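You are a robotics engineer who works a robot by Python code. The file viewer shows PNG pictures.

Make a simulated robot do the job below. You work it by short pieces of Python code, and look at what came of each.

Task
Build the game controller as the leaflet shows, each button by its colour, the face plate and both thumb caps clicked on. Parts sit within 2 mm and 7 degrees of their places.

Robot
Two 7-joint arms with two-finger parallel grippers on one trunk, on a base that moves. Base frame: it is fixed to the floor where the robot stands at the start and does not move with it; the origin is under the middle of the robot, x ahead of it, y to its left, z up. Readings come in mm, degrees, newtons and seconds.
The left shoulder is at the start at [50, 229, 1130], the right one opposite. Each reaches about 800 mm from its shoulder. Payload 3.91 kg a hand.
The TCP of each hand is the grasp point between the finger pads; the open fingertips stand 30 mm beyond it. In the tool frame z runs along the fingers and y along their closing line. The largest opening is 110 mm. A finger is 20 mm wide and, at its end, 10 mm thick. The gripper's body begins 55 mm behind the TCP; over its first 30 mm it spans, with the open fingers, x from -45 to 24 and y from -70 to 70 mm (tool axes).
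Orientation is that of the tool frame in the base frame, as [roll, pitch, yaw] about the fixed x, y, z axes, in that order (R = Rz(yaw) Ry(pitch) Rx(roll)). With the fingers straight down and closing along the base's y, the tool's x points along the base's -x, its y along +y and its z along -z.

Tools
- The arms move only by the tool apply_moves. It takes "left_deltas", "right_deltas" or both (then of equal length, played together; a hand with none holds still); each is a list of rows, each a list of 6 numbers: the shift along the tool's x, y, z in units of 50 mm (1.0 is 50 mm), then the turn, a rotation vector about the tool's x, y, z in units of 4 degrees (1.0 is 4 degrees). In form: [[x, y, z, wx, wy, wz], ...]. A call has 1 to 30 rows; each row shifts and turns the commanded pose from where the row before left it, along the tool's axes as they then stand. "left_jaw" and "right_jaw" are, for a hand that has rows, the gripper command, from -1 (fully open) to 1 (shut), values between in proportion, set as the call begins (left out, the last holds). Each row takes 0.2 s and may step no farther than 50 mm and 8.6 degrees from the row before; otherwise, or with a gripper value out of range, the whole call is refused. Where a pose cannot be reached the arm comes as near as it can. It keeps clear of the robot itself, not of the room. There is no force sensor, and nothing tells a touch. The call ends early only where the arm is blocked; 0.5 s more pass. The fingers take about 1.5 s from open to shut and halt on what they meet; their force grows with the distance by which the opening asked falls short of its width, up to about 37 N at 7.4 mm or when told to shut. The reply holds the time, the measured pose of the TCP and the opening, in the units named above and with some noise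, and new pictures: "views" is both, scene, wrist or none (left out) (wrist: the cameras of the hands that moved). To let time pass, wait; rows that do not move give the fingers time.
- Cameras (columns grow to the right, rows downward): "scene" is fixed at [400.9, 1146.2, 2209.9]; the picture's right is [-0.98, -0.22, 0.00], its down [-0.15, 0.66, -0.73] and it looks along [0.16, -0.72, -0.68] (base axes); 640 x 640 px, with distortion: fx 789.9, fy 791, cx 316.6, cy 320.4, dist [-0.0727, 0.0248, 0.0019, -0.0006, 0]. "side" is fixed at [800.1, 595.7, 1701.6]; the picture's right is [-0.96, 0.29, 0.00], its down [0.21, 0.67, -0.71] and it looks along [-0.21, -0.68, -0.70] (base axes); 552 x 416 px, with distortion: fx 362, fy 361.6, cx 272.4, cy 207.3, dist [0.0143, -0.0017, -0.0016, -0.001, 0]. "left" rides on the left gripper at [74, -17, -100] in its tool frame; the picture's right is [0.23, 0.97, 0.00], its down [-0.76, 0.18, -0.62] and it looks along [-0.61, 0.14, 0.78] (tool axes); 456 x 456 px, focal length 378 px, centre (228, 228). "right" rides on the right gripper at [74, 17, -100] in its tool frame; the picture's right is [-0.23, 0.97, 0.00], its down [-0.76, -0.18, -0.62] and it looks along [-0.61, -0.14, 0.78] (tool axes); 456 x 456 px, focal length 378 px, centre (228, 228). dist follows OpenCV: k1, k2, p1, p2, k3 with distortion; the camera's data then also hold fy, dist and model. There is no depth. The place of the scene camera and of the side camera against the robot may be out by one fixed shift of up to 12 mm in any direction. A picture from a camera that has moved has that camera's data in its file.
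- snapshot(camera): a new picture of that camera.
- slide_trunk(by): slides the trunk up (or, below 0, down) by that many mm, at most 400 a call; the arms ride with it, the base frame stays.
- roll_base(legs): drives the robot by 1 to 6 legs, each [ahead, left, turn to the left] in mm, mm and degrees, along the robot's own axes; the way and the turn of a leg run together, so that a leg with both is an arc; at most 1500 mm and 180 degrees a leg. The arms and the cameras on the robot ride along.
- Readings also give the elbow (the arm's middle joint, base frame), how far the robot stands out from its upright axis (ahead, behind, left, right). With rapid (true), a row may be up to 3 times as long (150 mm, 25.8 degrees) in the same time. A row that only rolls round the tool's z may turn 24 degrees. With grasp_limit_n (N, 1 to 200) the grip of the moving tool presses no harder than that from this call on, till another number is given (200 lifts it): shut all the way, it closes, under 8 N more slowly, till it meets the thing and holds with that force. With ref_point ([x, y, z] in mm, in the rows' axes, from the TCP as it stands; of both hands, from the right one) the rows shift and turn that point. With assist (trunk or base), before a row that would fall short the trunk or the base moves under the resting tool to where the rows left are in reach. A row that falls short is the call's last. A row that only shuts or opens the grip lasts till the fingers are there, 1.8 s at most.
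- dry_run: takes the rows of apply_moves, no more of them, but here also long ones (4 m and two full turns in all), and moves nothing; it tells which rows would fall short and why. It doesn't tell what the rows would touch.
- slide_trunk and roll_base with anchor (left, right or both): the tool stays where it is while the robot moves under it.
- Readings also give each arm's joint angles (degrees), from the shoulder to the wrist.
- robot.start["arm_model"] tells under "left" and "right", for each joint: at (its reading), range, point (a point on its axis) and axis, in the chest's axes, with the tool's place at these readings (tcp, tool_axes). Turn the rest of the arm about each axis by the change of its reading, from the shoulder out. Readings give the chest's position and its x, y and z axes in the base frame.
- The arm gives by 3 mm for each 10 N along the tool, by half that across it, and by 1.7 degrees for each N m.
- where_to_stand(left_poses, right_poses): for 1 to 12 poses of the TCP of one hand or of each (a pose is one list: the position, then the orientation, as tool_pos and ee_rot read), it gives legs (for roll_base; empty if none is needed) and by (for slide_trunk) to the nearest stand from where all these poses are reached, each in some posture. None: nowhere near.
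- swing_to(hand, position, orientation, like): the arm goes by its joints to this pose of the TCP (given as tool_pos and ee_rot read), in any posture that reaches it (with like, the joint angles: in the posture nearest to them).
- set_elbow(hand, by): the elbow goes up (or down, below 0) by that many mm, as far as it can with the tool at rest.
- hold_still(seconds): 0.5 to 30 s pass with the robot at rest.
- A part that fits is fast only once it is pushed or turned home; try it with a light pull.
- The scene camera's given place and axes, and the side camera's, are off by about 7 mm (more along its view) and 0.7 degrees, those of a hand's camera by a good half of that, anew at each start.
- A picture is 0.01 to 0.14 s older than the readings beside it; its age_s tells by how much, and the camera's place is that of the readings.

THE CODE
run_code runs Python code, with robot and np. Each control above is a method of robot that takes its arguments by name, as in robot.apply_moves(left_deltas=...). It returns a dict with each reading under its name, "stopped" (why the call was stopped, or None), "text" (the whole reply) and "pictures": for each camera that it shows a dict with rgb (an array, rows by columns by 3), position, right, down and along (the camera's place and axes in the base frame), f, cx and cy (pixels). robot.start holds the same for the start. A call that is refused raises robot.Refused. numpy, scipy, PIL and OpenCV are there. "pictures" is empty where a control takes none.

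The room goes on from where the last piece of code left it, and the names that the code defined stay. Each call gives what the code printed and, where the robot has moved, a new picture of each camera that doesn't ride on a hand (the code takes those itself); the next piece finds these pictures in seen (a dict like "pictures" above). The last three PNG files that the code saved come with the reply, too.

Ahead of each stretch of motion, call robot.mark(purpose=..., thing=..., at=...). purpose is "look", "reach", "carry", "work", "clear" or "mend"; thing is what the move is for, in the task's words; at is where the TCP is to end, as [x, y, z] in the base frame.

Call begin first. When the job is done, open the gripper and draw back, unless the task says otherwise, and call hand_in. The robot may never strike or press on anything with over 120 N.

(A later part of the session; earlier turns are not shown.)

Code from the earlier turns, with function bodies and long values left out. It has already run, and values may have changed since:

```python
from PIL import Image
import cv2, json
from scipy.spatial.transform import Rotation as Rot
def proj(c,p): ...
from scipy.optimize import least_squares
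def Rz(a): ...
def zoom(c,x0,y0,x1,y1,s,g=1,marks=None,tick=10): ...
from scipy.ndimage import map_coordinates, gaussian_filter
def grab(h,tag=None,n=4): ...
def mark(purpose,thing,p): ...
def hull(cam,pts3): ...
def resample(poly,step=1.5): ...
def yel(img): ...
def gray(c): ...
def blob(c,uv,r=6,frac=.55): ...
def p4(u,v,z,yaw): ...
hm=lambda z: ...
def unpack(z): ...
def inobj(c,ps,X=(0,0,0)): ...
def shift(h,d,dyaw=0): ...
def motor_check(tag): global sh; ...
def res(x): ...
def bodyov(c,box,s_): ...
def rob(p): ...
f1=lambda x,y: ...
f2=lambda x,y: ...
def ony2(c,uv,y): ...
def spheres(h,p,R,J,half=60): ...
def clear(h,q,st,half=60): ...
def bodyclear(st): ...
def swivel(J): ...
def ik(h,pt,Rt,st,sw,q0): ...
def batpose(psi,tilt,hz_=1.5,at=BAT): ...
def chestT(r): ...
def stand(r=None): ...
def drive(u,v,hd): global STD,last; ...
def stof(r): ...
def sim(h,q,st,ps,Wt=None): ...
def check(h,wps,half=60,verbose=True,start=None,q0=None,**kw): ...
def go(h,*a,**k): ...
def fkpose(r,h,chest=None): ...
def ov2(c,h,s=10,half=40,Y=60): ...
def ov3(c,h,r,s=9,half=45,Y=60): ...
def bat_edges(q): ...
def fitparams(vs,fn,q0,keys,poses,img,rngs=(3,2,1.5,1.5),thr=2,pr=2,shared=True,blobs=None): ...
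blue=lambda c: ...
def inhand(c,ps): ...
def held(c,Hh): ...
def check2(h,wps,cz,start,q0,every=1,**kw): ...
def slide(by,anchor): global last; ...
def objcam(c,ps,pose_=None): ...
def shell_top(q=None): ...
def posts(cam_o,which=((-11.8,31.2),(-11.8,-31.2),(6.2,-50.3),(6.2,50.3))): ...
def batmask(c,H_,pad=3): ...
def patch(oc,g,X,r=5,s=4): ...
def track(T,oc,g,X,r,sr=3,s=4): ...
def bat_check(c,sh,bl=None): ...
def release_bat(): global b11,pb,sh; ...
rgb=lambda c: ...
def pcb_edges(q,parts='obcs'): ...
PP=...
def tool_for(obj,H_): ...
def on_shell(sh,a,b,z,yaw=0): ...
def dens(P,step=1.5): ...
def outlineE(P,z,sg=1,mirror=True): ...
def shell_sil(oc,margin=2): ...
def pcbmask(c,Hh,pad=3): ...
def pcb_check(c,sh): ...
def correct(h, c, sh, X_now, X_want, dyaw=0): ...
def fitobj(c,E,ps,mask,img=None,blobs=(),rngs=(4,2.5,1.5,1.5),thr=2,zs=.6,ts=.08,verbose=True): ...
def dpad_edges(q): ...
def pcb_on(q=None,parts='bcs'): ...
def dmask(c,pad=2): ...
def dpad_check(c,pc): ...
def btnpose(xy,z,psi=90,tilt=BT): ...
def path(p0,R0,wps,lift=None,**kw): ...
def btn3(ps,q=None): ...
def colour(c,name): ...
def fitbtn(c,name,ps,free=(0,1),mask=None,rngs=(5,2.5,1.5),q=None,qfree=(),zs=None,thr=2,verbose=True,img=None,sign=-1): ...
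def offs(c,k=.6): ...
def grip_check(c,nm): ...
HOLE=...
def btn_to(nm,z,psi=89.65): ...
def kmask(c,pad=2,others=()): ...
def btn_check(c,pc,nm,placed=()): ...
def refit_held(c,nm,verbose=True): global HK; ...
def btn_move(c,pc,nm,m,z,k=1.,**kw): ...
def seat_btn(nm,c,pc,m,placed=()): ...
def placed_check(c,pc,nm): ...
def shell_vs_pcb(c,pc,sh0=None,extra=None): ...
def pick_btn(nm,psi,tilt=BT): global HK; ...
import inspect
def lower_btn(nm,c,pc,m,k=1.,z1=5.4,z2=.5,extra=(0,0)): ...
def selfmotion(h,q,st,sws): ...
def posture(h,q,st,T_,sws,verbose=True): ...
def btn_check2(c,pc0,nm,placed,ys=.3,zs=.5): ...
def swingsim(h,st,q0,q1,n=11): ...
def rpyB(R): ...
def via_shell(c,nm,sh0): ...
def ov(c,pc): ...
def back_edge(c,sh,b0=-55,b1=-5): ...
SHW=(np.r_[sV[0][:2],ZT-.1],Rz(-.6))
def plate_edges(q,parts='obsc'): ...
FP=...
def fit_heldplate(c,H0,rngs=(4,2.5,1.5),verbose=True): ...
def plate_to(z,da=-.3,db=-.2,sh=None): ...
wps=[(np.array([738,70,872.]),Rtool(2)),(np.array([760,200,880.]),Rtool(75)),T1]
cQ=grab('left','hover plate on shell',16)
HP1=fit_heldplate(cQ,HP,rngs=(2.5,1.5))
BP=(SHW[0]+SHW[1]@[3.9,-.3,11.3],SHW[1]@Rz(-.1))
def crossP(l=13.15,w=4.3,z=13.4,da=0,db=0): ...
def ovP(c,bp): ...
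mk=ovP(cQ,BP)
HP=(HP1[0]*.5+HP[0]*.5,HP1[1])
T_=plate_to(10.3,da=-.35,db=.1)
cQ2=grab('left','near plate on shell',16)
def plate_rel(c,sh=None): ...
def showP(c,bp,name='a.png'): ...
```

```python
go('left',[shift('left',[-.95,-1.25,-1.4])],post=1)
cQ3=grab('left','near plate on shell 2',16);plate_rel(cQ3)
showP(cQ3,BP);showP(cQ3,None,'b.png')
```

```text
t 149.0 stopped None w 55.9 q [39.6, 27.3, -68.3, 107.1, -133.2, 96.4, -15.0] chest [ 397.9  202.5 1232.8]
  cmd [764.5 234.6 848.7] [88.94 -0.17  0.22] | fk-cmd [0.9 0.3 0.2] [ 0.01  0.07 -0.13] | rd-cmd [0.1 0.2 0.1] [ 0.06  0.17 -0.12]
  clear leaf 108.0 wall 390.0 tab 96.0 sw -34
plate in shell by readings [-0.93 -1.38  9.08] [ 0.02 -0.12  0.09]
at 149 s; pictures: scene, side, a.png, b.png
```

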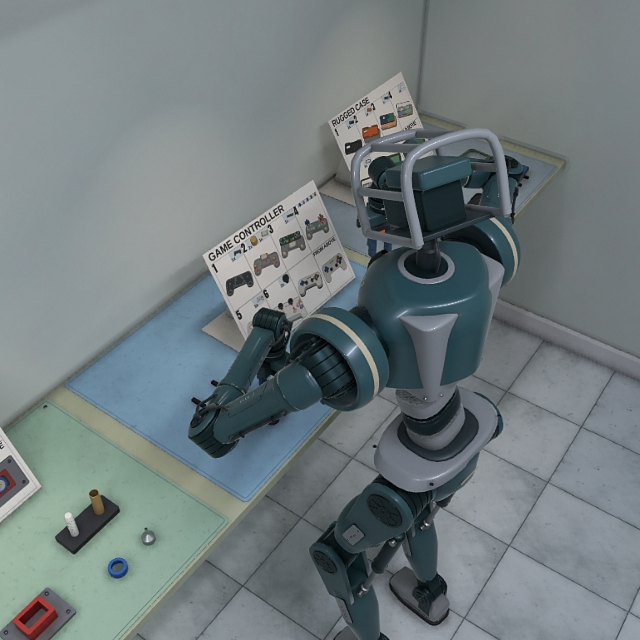

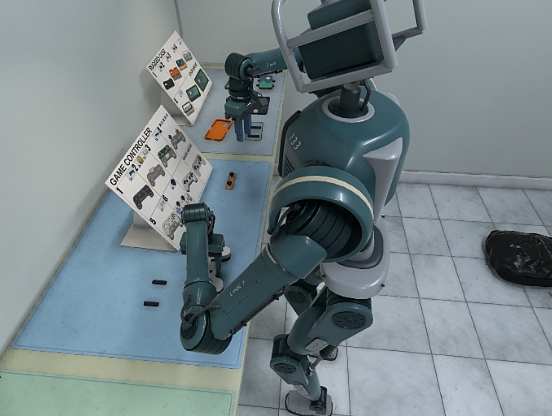

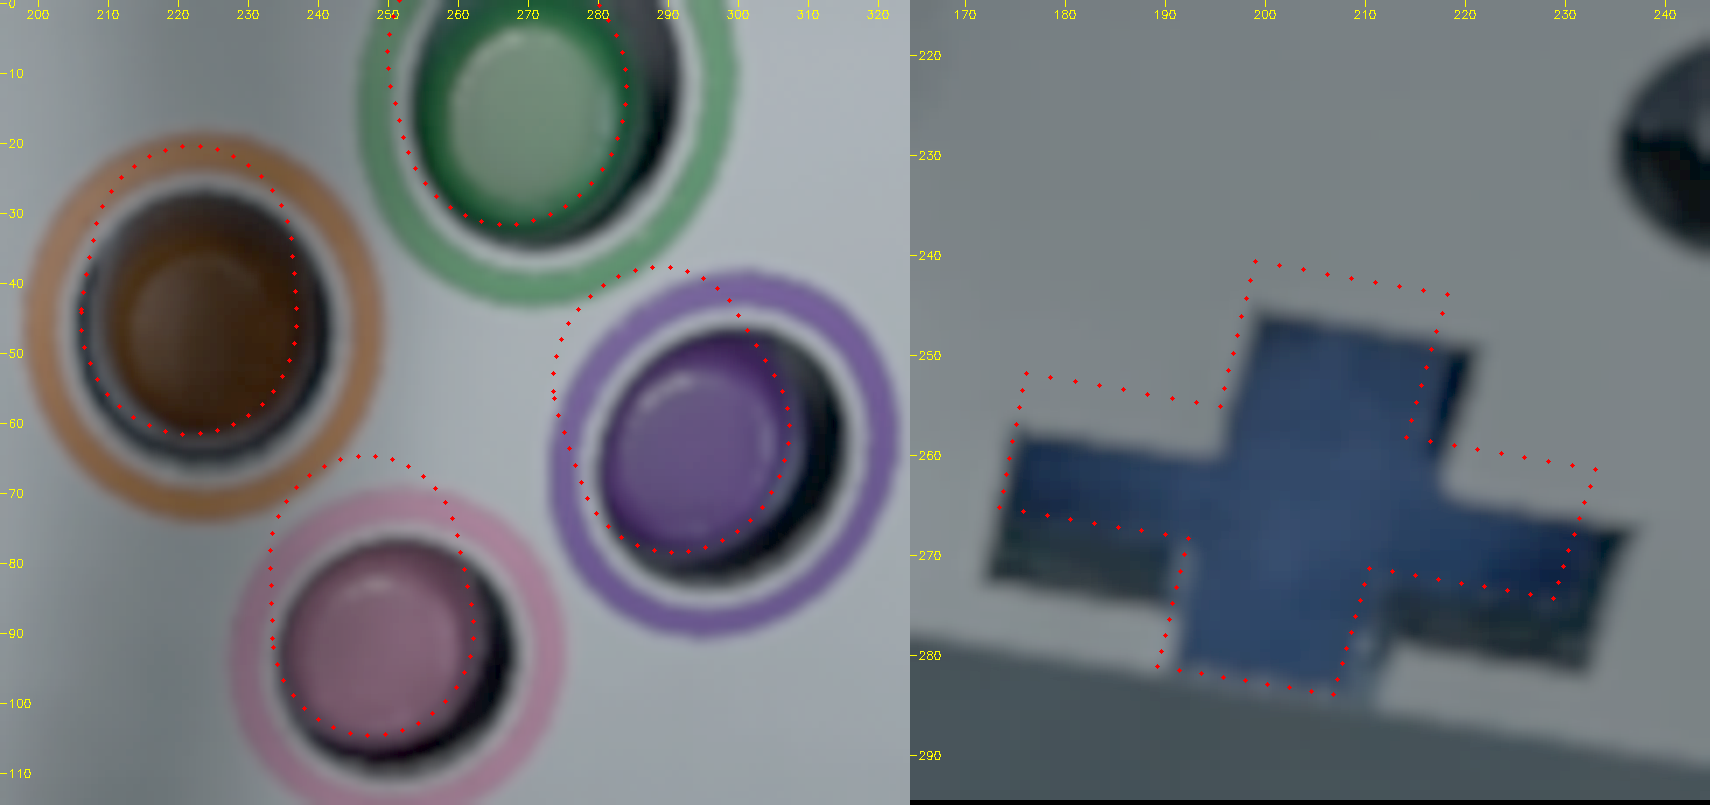

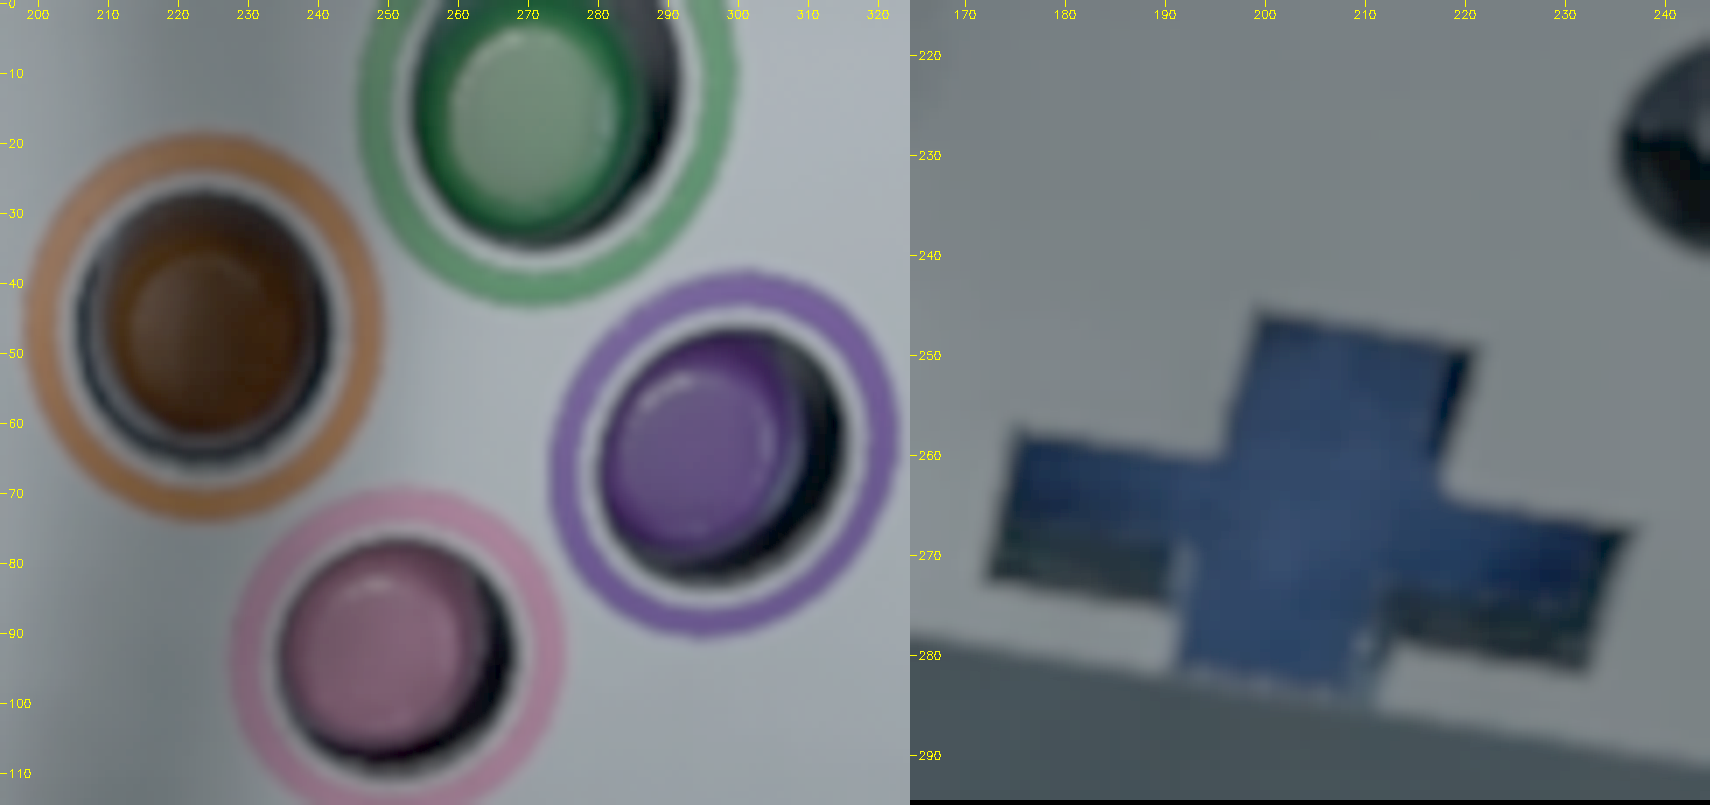

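```python
oc=objcam(cQ3,held(cQ3,HP))
def bp_(oc,uv,z):
    d=oc['along']+oc['right']*(uv[0]-oc['cx'])/oc['f']+oc['down']*(uv[1]-oc['cy'])/oc['f'];return oc['position']+d*(z-oc['position'][2])/d[2]
HB={'orange':(1,0),'purple':(-1,0),'pink':(0,1),'green':(0,-1)}
for d in(3.5,4.5,5.5):
    print('depth',d)
    for o,uv in {'green':(270.3,16.5),'orange':(223,48),'purple':(293,64.5),'pink':(247.5,93.5)}.items():
        print('  ',o,(bp_(oc,uv,FP['h']-d)[:2]-[FP['ag']+HB[o][0]*FP['d'],-FP['bg']+HB[o][1]*FP['d']]).round(2))
    for uv,X in(((191,281.3),(4.3,13.15)),((193,268.5),(4.3,4.3)),((211.8,271.7),(-4.3,4.3)),((230.3,274.3),(-13.15,4.3))):
        print('   cross',(bp_(oc,uv,FP['h']-d)[:2]-[FP['ac'],46.3]-X).round(2))
```

```text
depth 3.5
   green [-0.05  1.24]
   orange [0.05 1.11]
   purple [0.66 0.93]
   pink [0.74 1.35]
   cross [-0.01 -0.68]
   cross [ 0.48 -0.45]
   cross [ 0.21 -0.34]
   cross [ 0.29 -0.58]
depth 4.5
   green [-0.19  1.38]
   orange [0.01 1.34]
   purple [0.43 1.16]
   pink [0.61 1.68]
   cross [-0.11  0.38]
   cross [0.39 0.54]
   cross [0.05 0.66]
   cross [0.05 0.42]
depth 5.5
   green [-0.32  1.52]
   orange [-0.04  1.57]
   purple [0.21 1.39]
   pink [0.49 2.  ]
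   cross [-0.21  1.45]
   cross [0.29 1.54]
   cross [-0.12  1.65]
   cross [-0.19  1.41]
at 149 s; pictures: none, as the robot has not moved
```

```python
go('left',[shift('left',[.1,.85,-.9])],post=1)
cQ4=grab('left','near plate on shell 3',16);plate_rel(cQ4)
showP(cQ4,BP);showP(cQ4,None,'b.png')
```

```text
t 149.5 stopped None w 55.9 q [39.5, 27.6, -68.2, 107.2, -133.2, 96.3, -15.1] chest [ 397.9  202.6 1232.8]
  cmd [764.6 235.5 847.8] [88.94 -0.17  0.22] | fk-cmd [1.3 1.4 0.7] [ 0.1   0.09 -0.15] | rd-cmd [1.  0.1 1.5] [-0.04  0.07 -0.22]
  clear leaf 108.0 wall 390.0 tab 95.0 sw -34
plate in shell by readings [-0.17 -0.03  8.8 ] [ 0.04 -0.18  0.07]
at 150 s; pictures: scene, side, a.png, b.png
```

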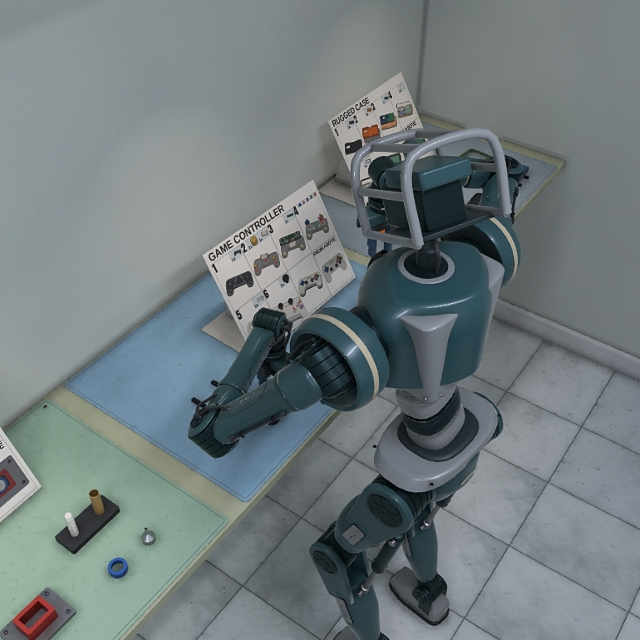

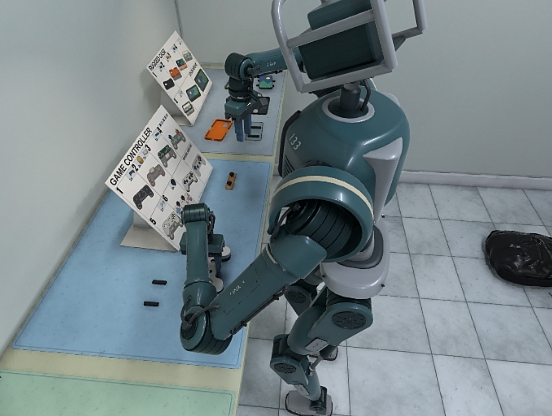

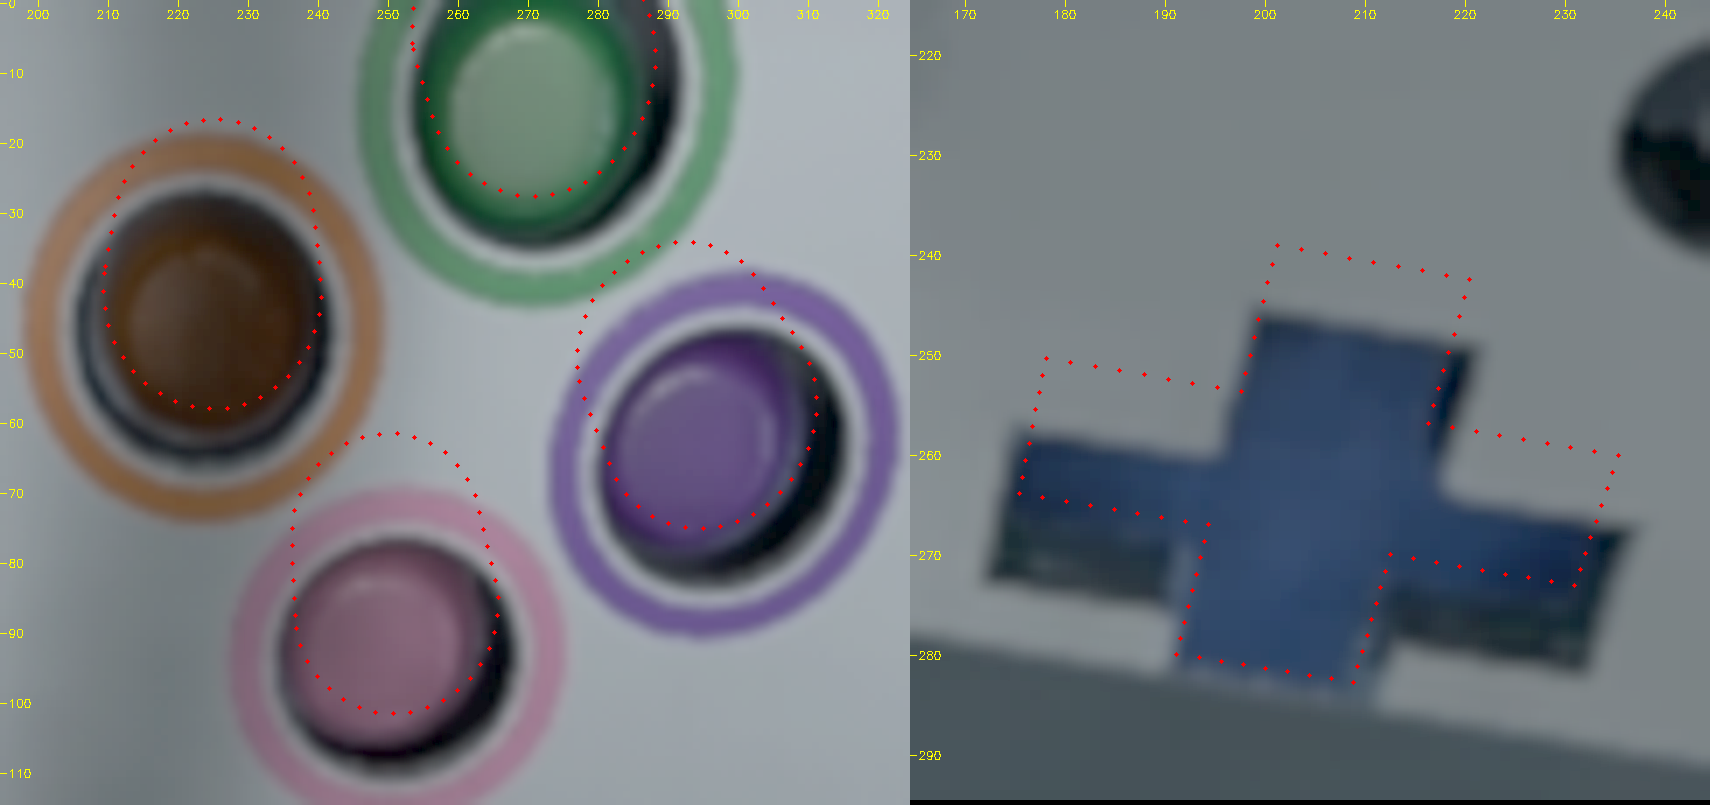

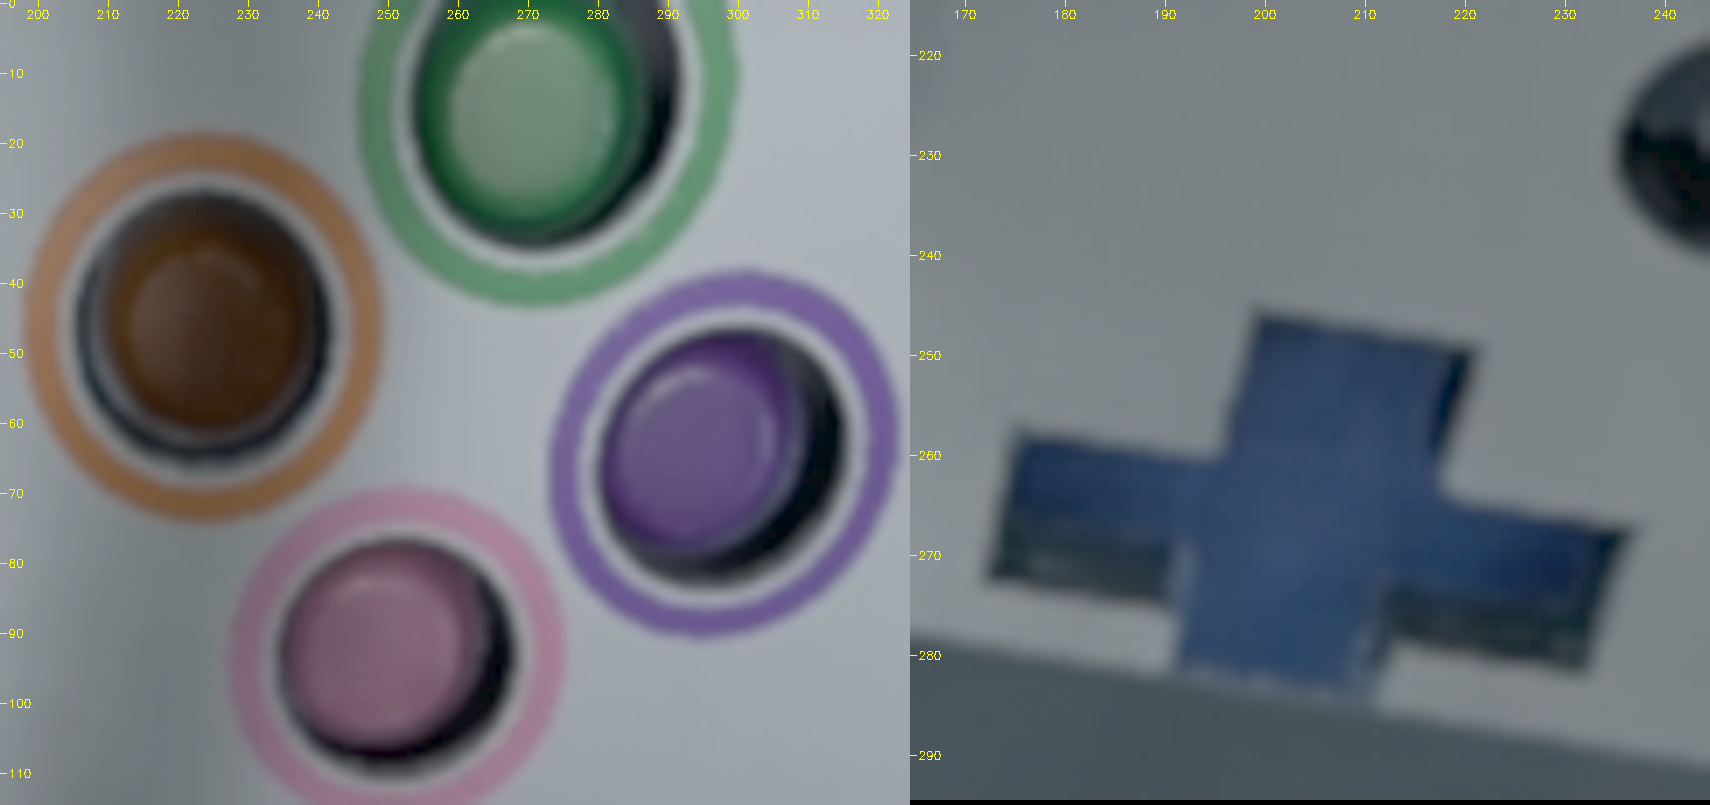

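```python
def imshift(c1,c2,box):
    x0,y0,x1,y1=box;a=cv2.GaussianBlur(gray(c1).astype(np.float32),(0,0),.8);b=cv2.GaussianBlur(gray(c2).astype(np.float32),(0,0),.8)
    a-=cv2.GaussianBlur(a,(0,0),5);b-=cv2.GaussianBlur(b,(0,0),5);Y,X=np.mgrid[y0:y1,x0:x1].astype(np.float32);A=a[y0:y1,x0:x1]
    best=max(((np.sum(A*b[y0+dy:y1+dy,x0+dx:x1+dx]),dx,dy) for dx in range(-7,8) for dy in range(-7,8)))
    s=least_squares(lambda z:(map_coordinates(b,[Y+z[1],X+z[0]],order=3)*z[2]-A).ravel(),[best[1],best[2],1.],diff_step=None);return s.x.round(2),round(1-np.var(s.fun)/np.var(A),2)
for c1_,c2_ in((cQ2,cQ3),(cQ3,cQ4)):
    print([imshift(c1_,c2_,bx) for bx in((10,10,150,100),(380,135,446,190),(405,230,446,295))],imshift(c1_,c2_,(260,10,282,30)),imshift(c1_,c2_,(283,52,303,76)))
Image.fromarray(np.hstack([zoom(cc,270,100,456,300,4,1.2) for cc in(cQ3,cQ4)])).save('a.png')
```

```text
[(array([0.02, 0.69, 0.59]), np.float64(0.3)), (array([-2.8 ,  6.12,  0.67]), np.float64(0.48)), (array([-1.53,  3.75,  0.85]), np.float64(0.88))] (array([-5.9 ,  5.85,  0.45]), np.float64(0.44)) (array([-0.85,  0.59,  0.75]), np.float64(0.56))
[(array([ 0.01, -0.1 ,  0.94]), np.float64(0.9)), (array([ 0.03, -0.04,  0.96]), np.float64(0.94)), (array([-1.01,  1.44,  0.89]), np.float64(0.96))] (array([ 0.05, -0.26,  0.98]), np.float64(0.99)) (array([ 0.1 , -0.3 ,  1.02]), np.float64(0.98))
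at 150 s; pictures: a.png
```

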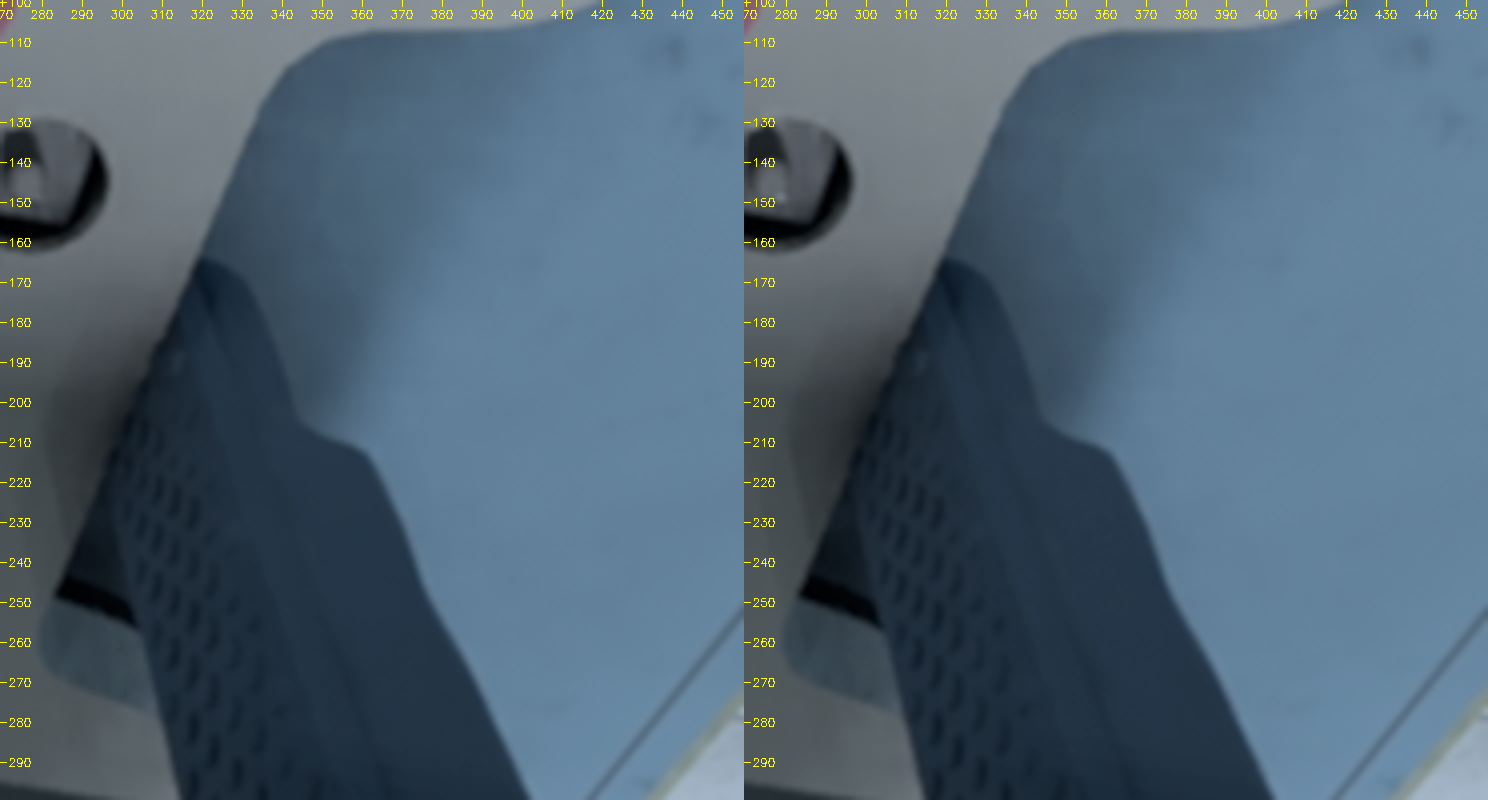

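```python
go('left',[shift('left',[0,.8,-.6])],post=1)
cQ5=grab('left','near plate on shell 4',16);plate_rel(cQ5)
print(imshift(cQ4,cQ5,(260,8,282,28)),imshift(cQ4,cQ5,(283,52,303,74)),imshift(cQ4,cQ5,(405,105,446,140)))
showP(cQ5,None,'b.png')
```

```text
t 150.0 stopped None w 55.9 q [39.4, 27.7, -68.3, 107.3, -133.3, 96.1, -15.1] chest [ 397.9  202.6 1232.8]
  cmd [764.6 236.3 847.2] [88.94 -0.17  0.22] | fk-cmd [0.6 0.7 0.5] [ 0.03  0.01 -0.19] | rd-cmd [ 0.1  0.4 -0.2] [-0.04  0.07 -0.12]
  clear leaf 109.0 wall 390.0 tab 95.0 sw -34
plate in shell by readings [-0.92  0.58  7.52] [-0.   -0.17  0.02]
(array([ 0.78, -3.04,  0.98]), np.float64(0.92)) (array([ 0.18, -0.3 ,  0.78]), np.float64(0.68)) (array([ 1.94, -1.23,  0.89]), np.float64(0.9))
at 150 s; pictures: scene, side, b.png
```

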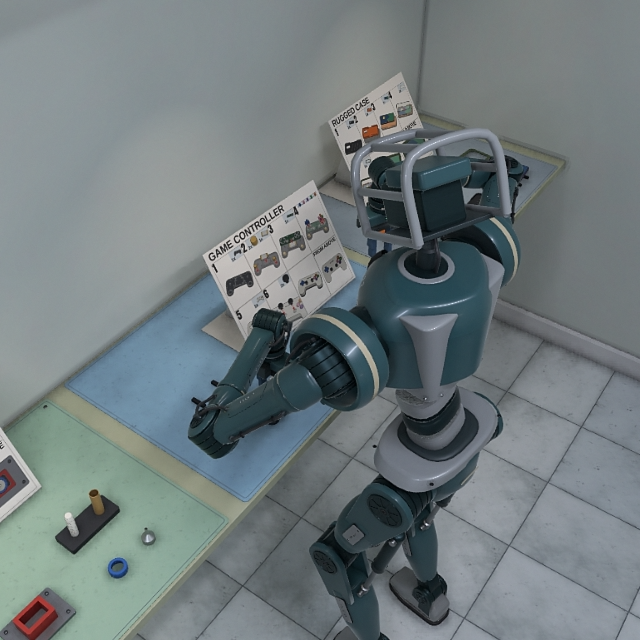

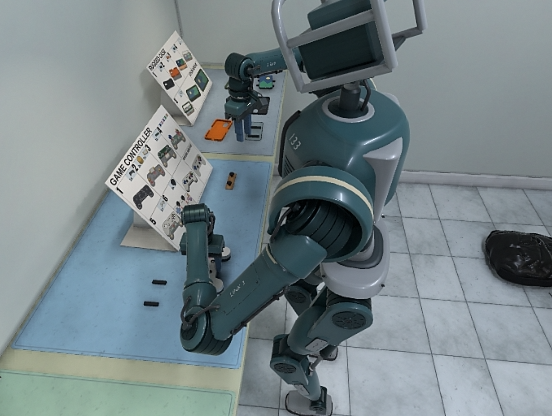

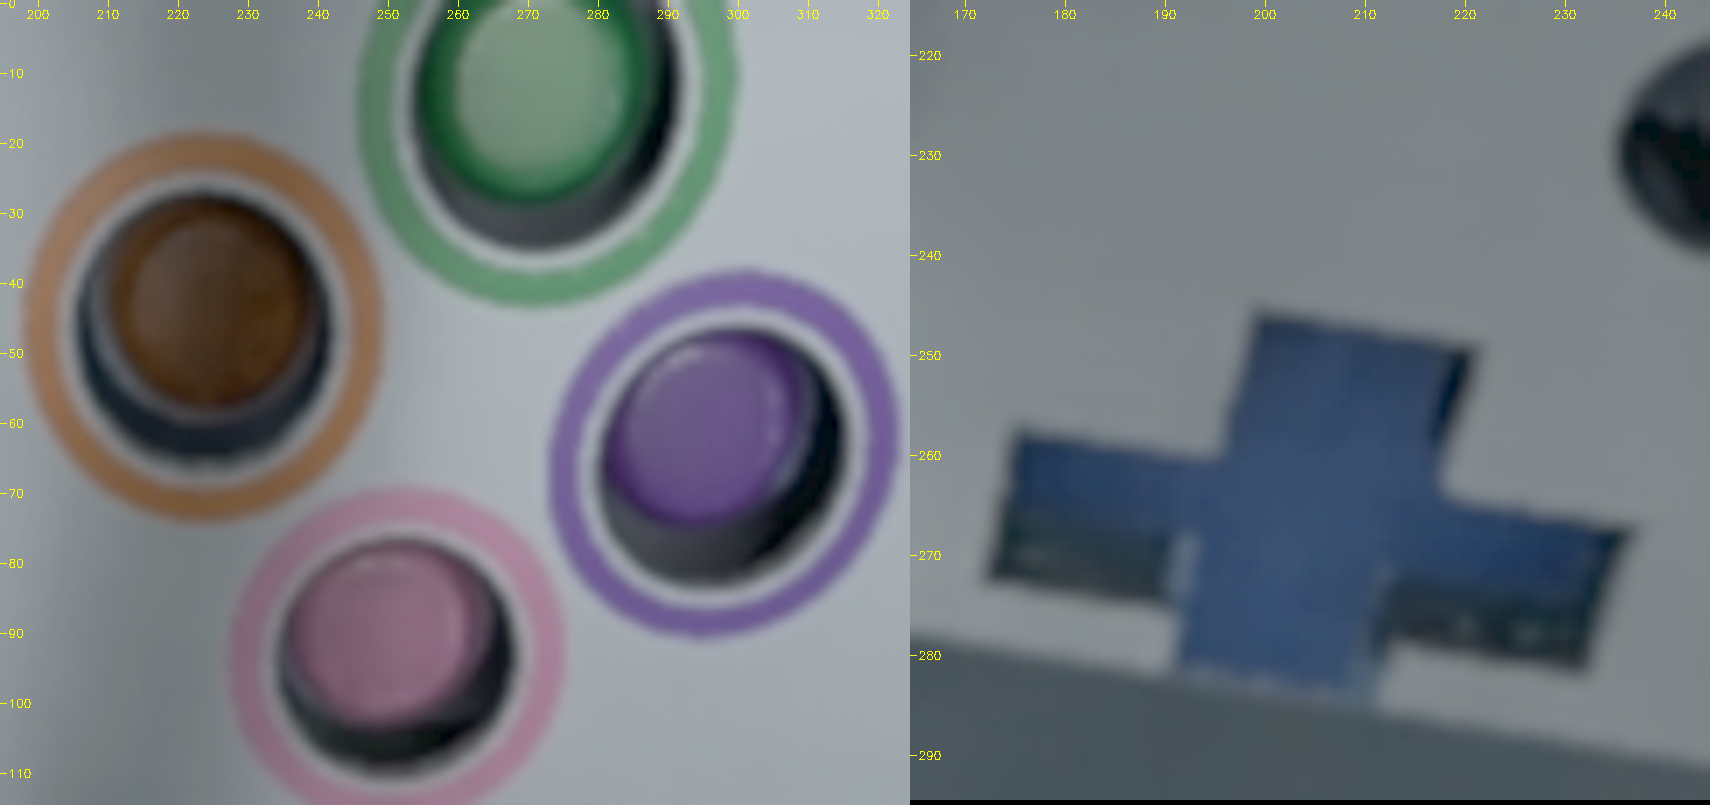

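```python
go('left',[shift('left',[0,0,-4.2])],step=1.4,ease=False,post=1)
cQ6=grab('left','plate over buttons',16);plate_rel(cQ6);HP6=fit_heldplate(cQ6,HP,rngs=(2.5,1.5))
showP(cQ6,None,'b.png');Image.fromarray(zoom(cQ6,80,0,456,320,4,1.3,tick=20)).save('a.png')
```

```text
t 151.1 stopped None w 55.9 q [39.1, 27.8, -68.5, 107.0, -133.6, 95.5, -15.3] chest [ 398.   202.4 1232.8]
  cmd [764.6 236.3 843. ] [88.94 -0.17  0.22] | fk-cmd [0.2 1.2 1.1] [ 0.01 -0.06 -0.19] | rd-cmd [-0.3  0.9 -0.1] [ 0.06  0.07 -0.22]
  clear leaf 108.0 wall 391.0 tab 91.0 sw -34
plate in shell by readings [-1.45  0.97  3.6 ] [ 0.01 -0.21 -0.03]
  fit n 150 mad 0.15 out 5 pose [759.86 237.88 811.32] [-0.57 -0.19 -0.01] sig [0.04 0.06 0.09 0.1  0.15 0.03]
HP [-0.49  4.6  32.17] [ 0.48 -0.21  0.19]
at 151 s; pictures: scene, side, b.png, a.png
```

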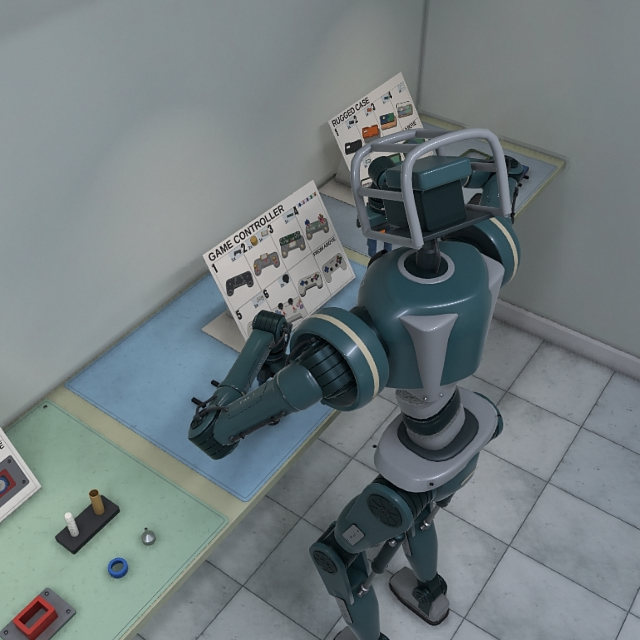

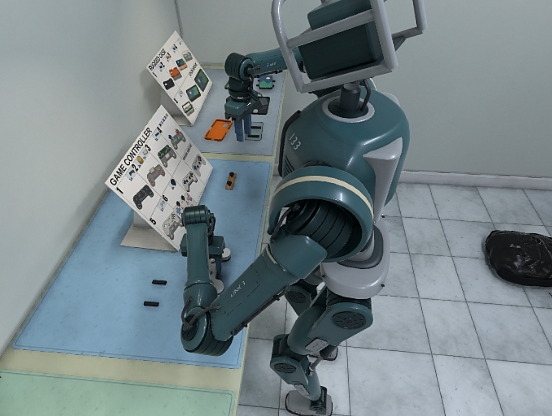

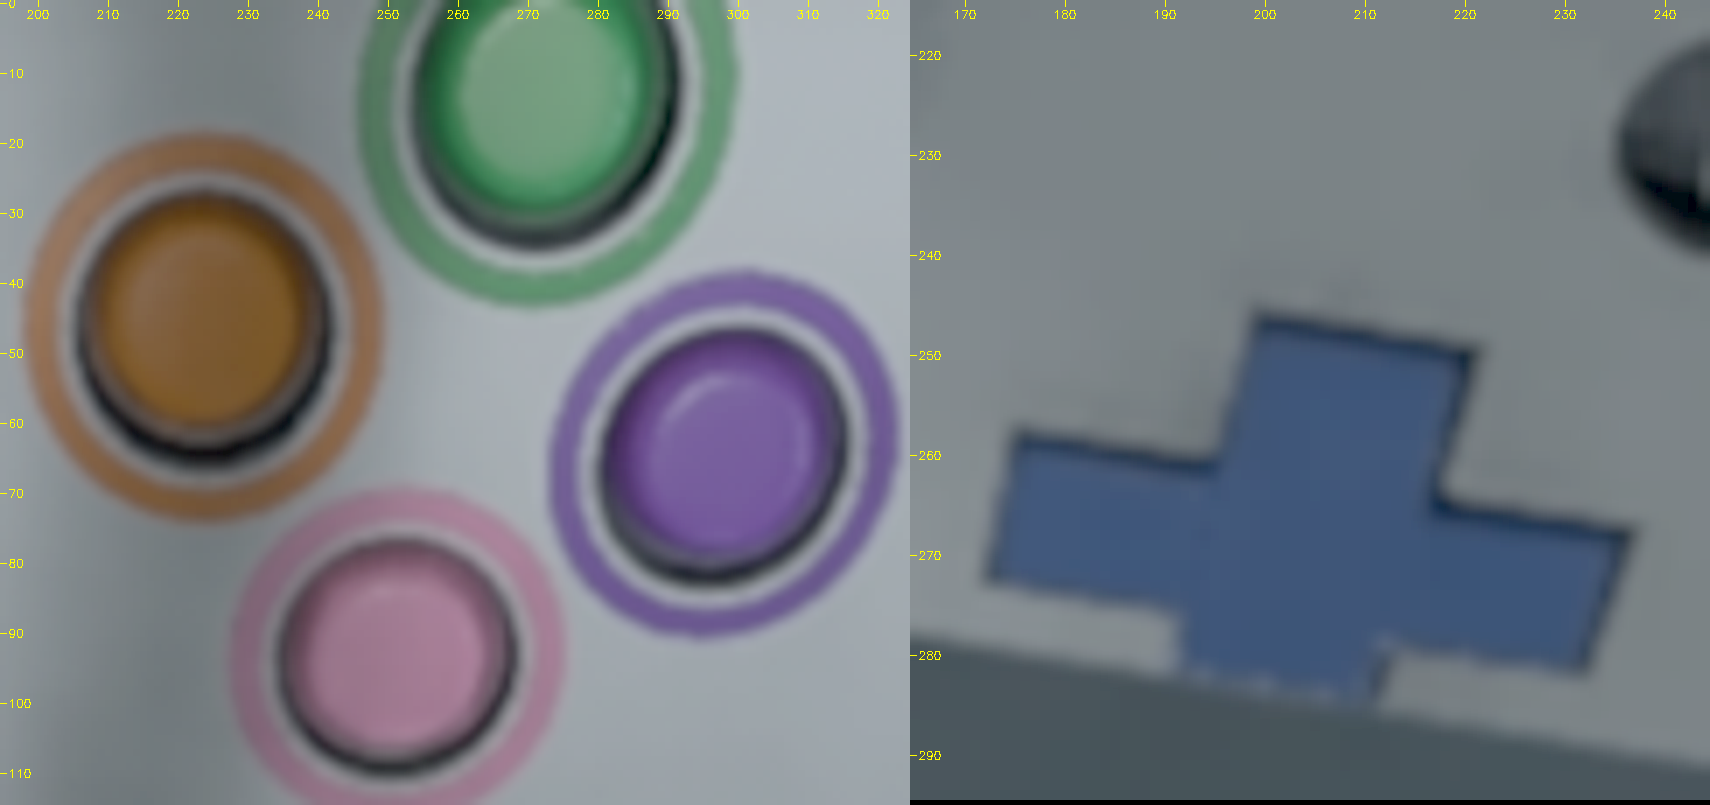

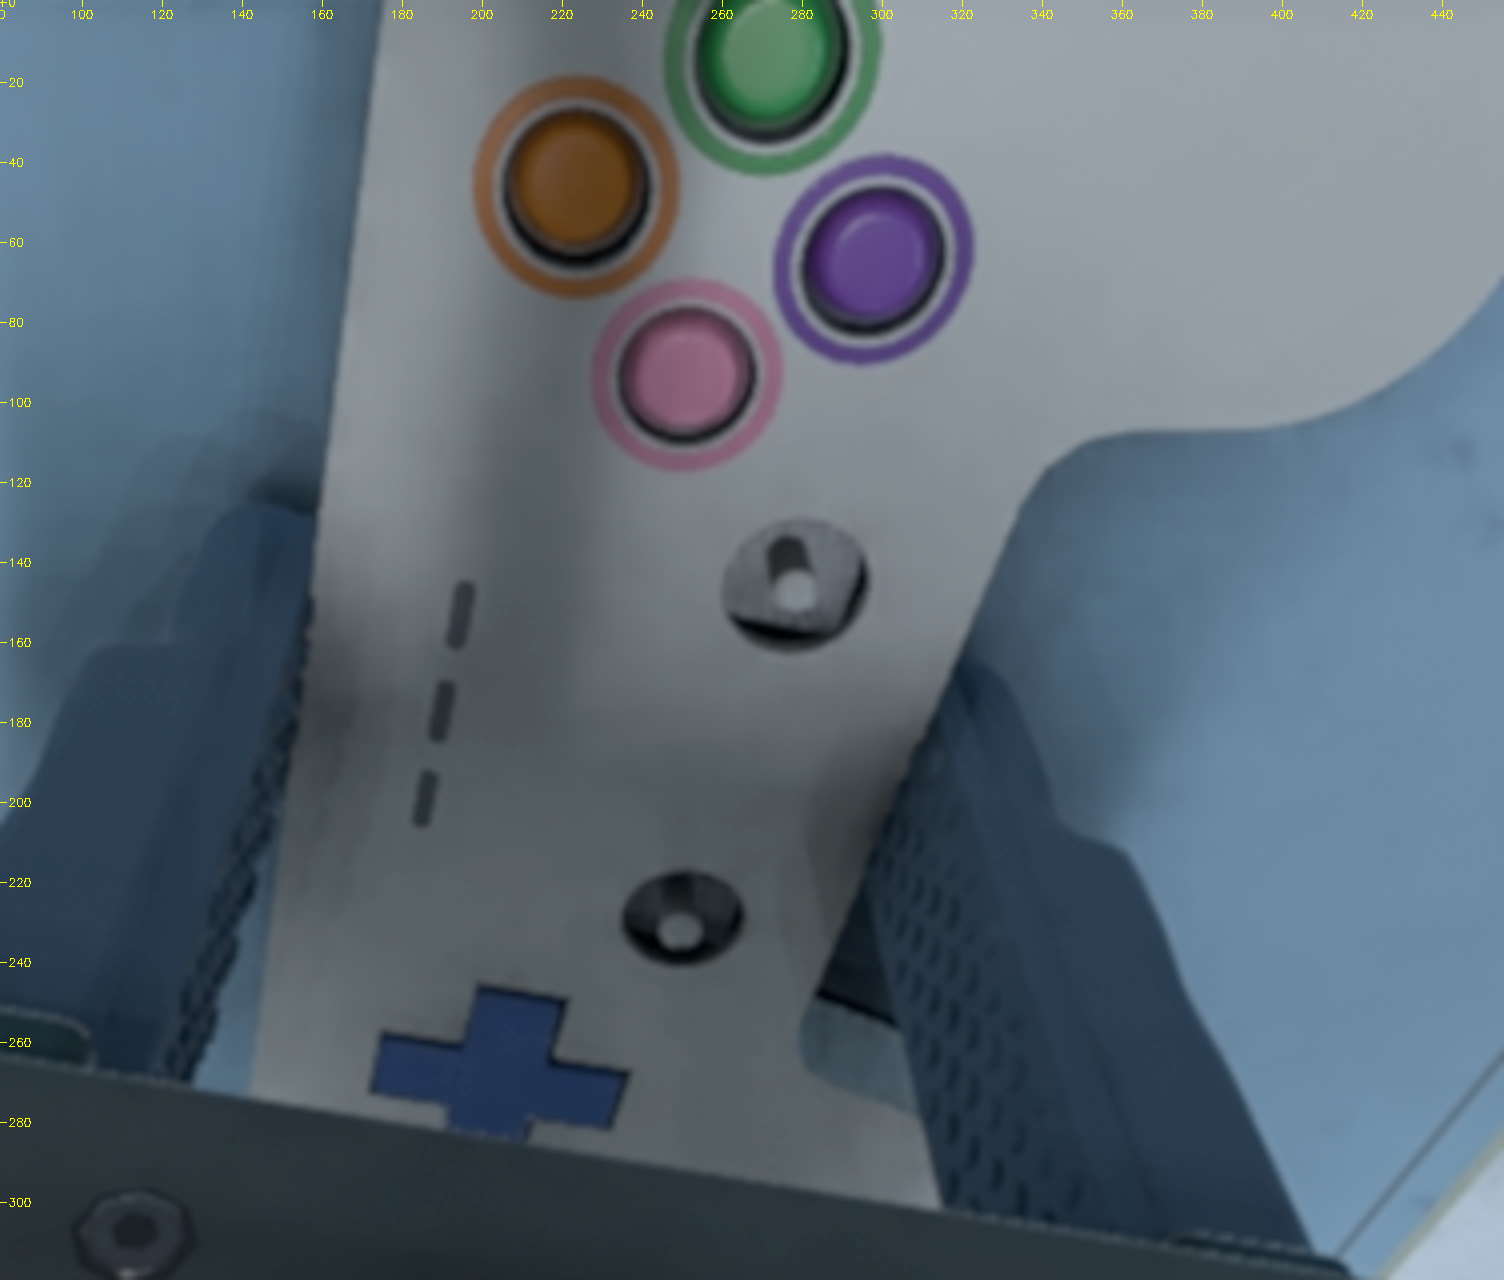

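```python
mark('work','face plate',plate_to(0)[0])
go('left',[shift('left',[.35,0,-4.8])],step=1.4,ease=False,post=1)
cQ7=grab('left','plate touch',16);plate_rel(cQ7);HP7=fit_heldplate(cQ7,HP,rngs=(2.5,1.5))
def showQ(cs,name='a.png'):
    Image.fromarray(np.vstack([np.hstack([zoom(c,225,205,325,285,6,1.8) for c in cs]),np.hstack([zoom(c,215,60,335,175,5,1.3) for c in cs])])).save(name)
showQ([cQ6,cQ7])
```

```text
t 152.3 stopped None w 55.9 q [39.0, 27.7, -68.6, 106.5, -133.6, 95.3, -15.5] chest [ 398.1  202.1 1232.9]
  cmd [764.9 236.3 838.2] [88.94 -0.17  0.22] | fk-cmd [0.  1.4 3.4] [0.04 0.06 0.03] | rd-cmd [-0.5  1.6  3. ] [ 0.06  0.17 -0.02]
  clear leaf 106.0 wall 390.0 tab 89.0 sw -34
plate in shell by readings [-1.12  1.48  1.5 ] [0.03 0.01 0.08]
  fit n 149 mad 0.24 out 16 pose [760.25 238.38 809.29] [-0.58 -0.12  0.14] sig [0.05 0.06 0.09 0.1  0.16 0.04]
HP [-0.47  4.56 32.1 ] [ 0.45 -0.36  0.22]
at 152 s; pictures: scene, side, a.png
```

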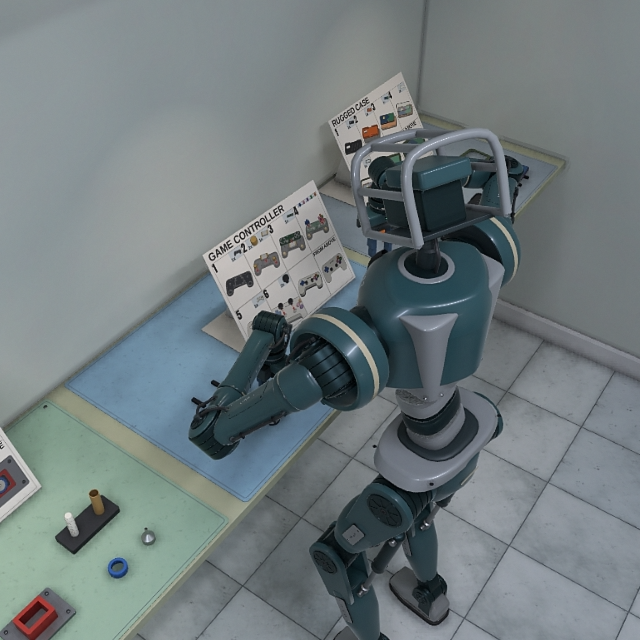

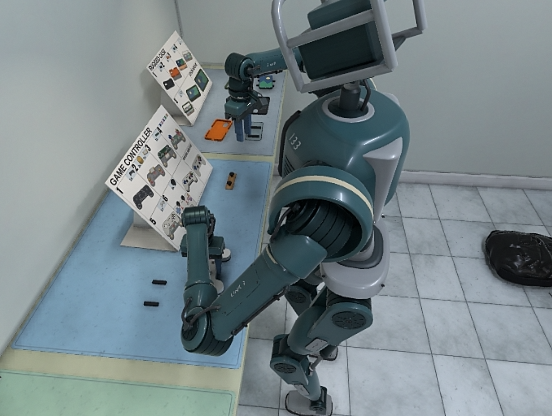

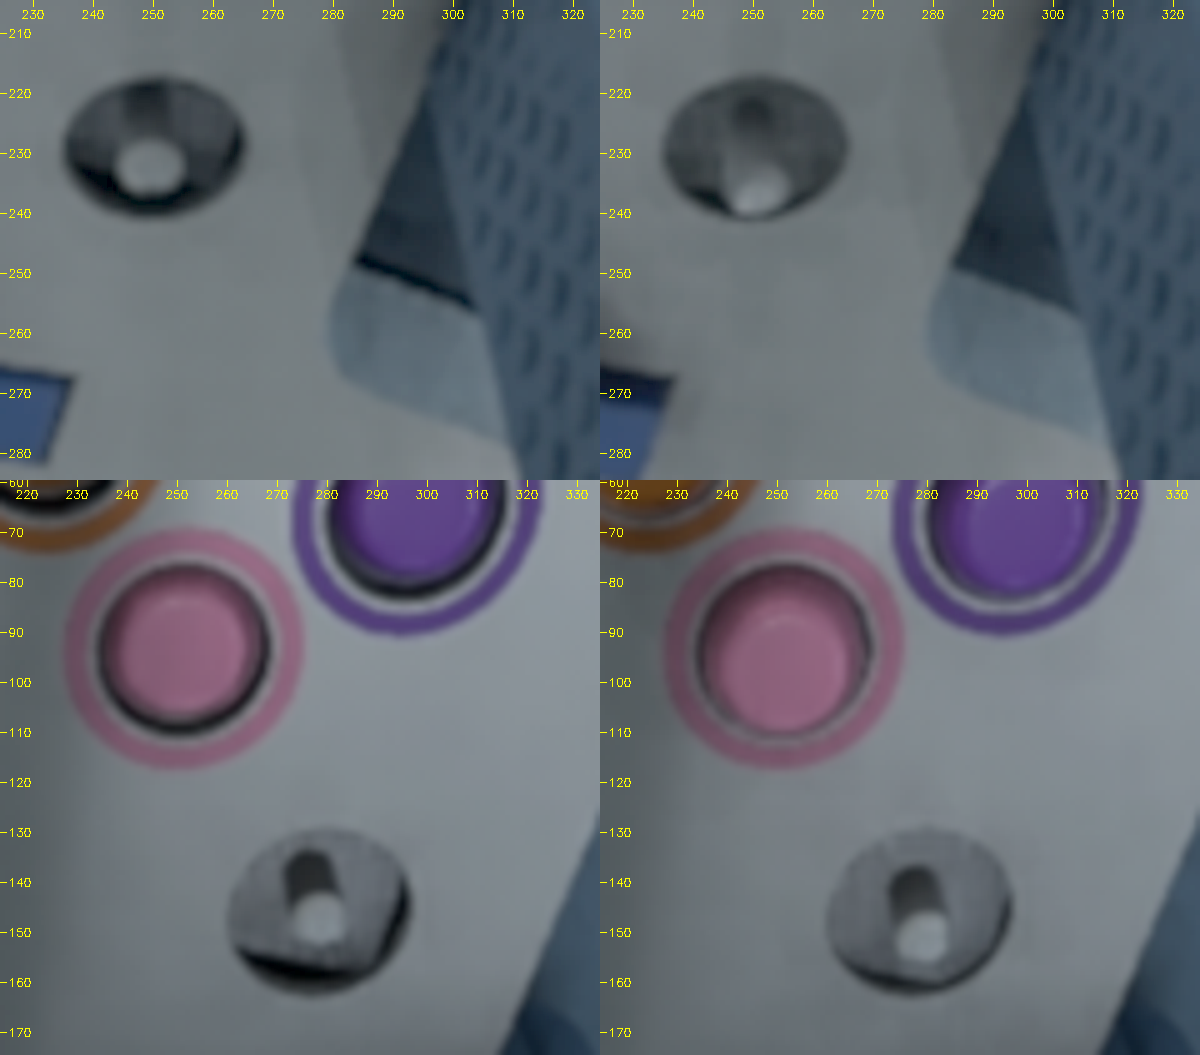

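```python
go('left',[shift('left',[0,0,-7])],step=2.4,ease=False,post=2)
cQ8=grab('left','plate pressed',16);plate_rel(cQ8);HP8=fit_heldplate(cQ8,HP7,rngs=(2.5,1.5))
print(imshift(cQ7,cQ8,(270,140,288,160)),imshift(cQ7,cQ8,(241,226,259,240)),imshift(cQ7,cQ8,(425,100,446,140)))
showQ([cQ7,cQ8])
```

```text
t 153.3 stopped None w 55.9 q [39.1, 27.5, -68.6, 106.0, -133.3, 95.2, -15.7] chest [ 395.6  202.7 1232.7]
  cmd [764.9 236.3 831.2] [88.94 -0.17  0.22] | fk-cmd [0.7 0.6 9.3] [0.04 0.04 0.33] | rd-cmd [-0.3  1.6  9.8] [ 0.06 -0.03  0.28]
  clear leaf 106.0 wall 391.0 tab 87.0 sw -34
plate in shell by readings [-1.08  0.83  0.68] [0.05 0.3  0.01]
  fit n 148 mad 0.24 out 14 pose [760.27 237.73 808.52] [-0.59  0.2   0.06] sig [0.05 0.06 0.09 0.1  0.16 0.04]
HP [-0.48  4.57 32.05] [ 0.42 -0.33  0.21]
(array([0.12, 0.62, 0.97]), np.float64(0.96)) (array([0.05, 0.11, 1.02]), np.float64(0.95)) (array([0.12, 0.01, 0.96]), np.float64(0.97))
at 153 s; pictures: scene, side, a.png
```

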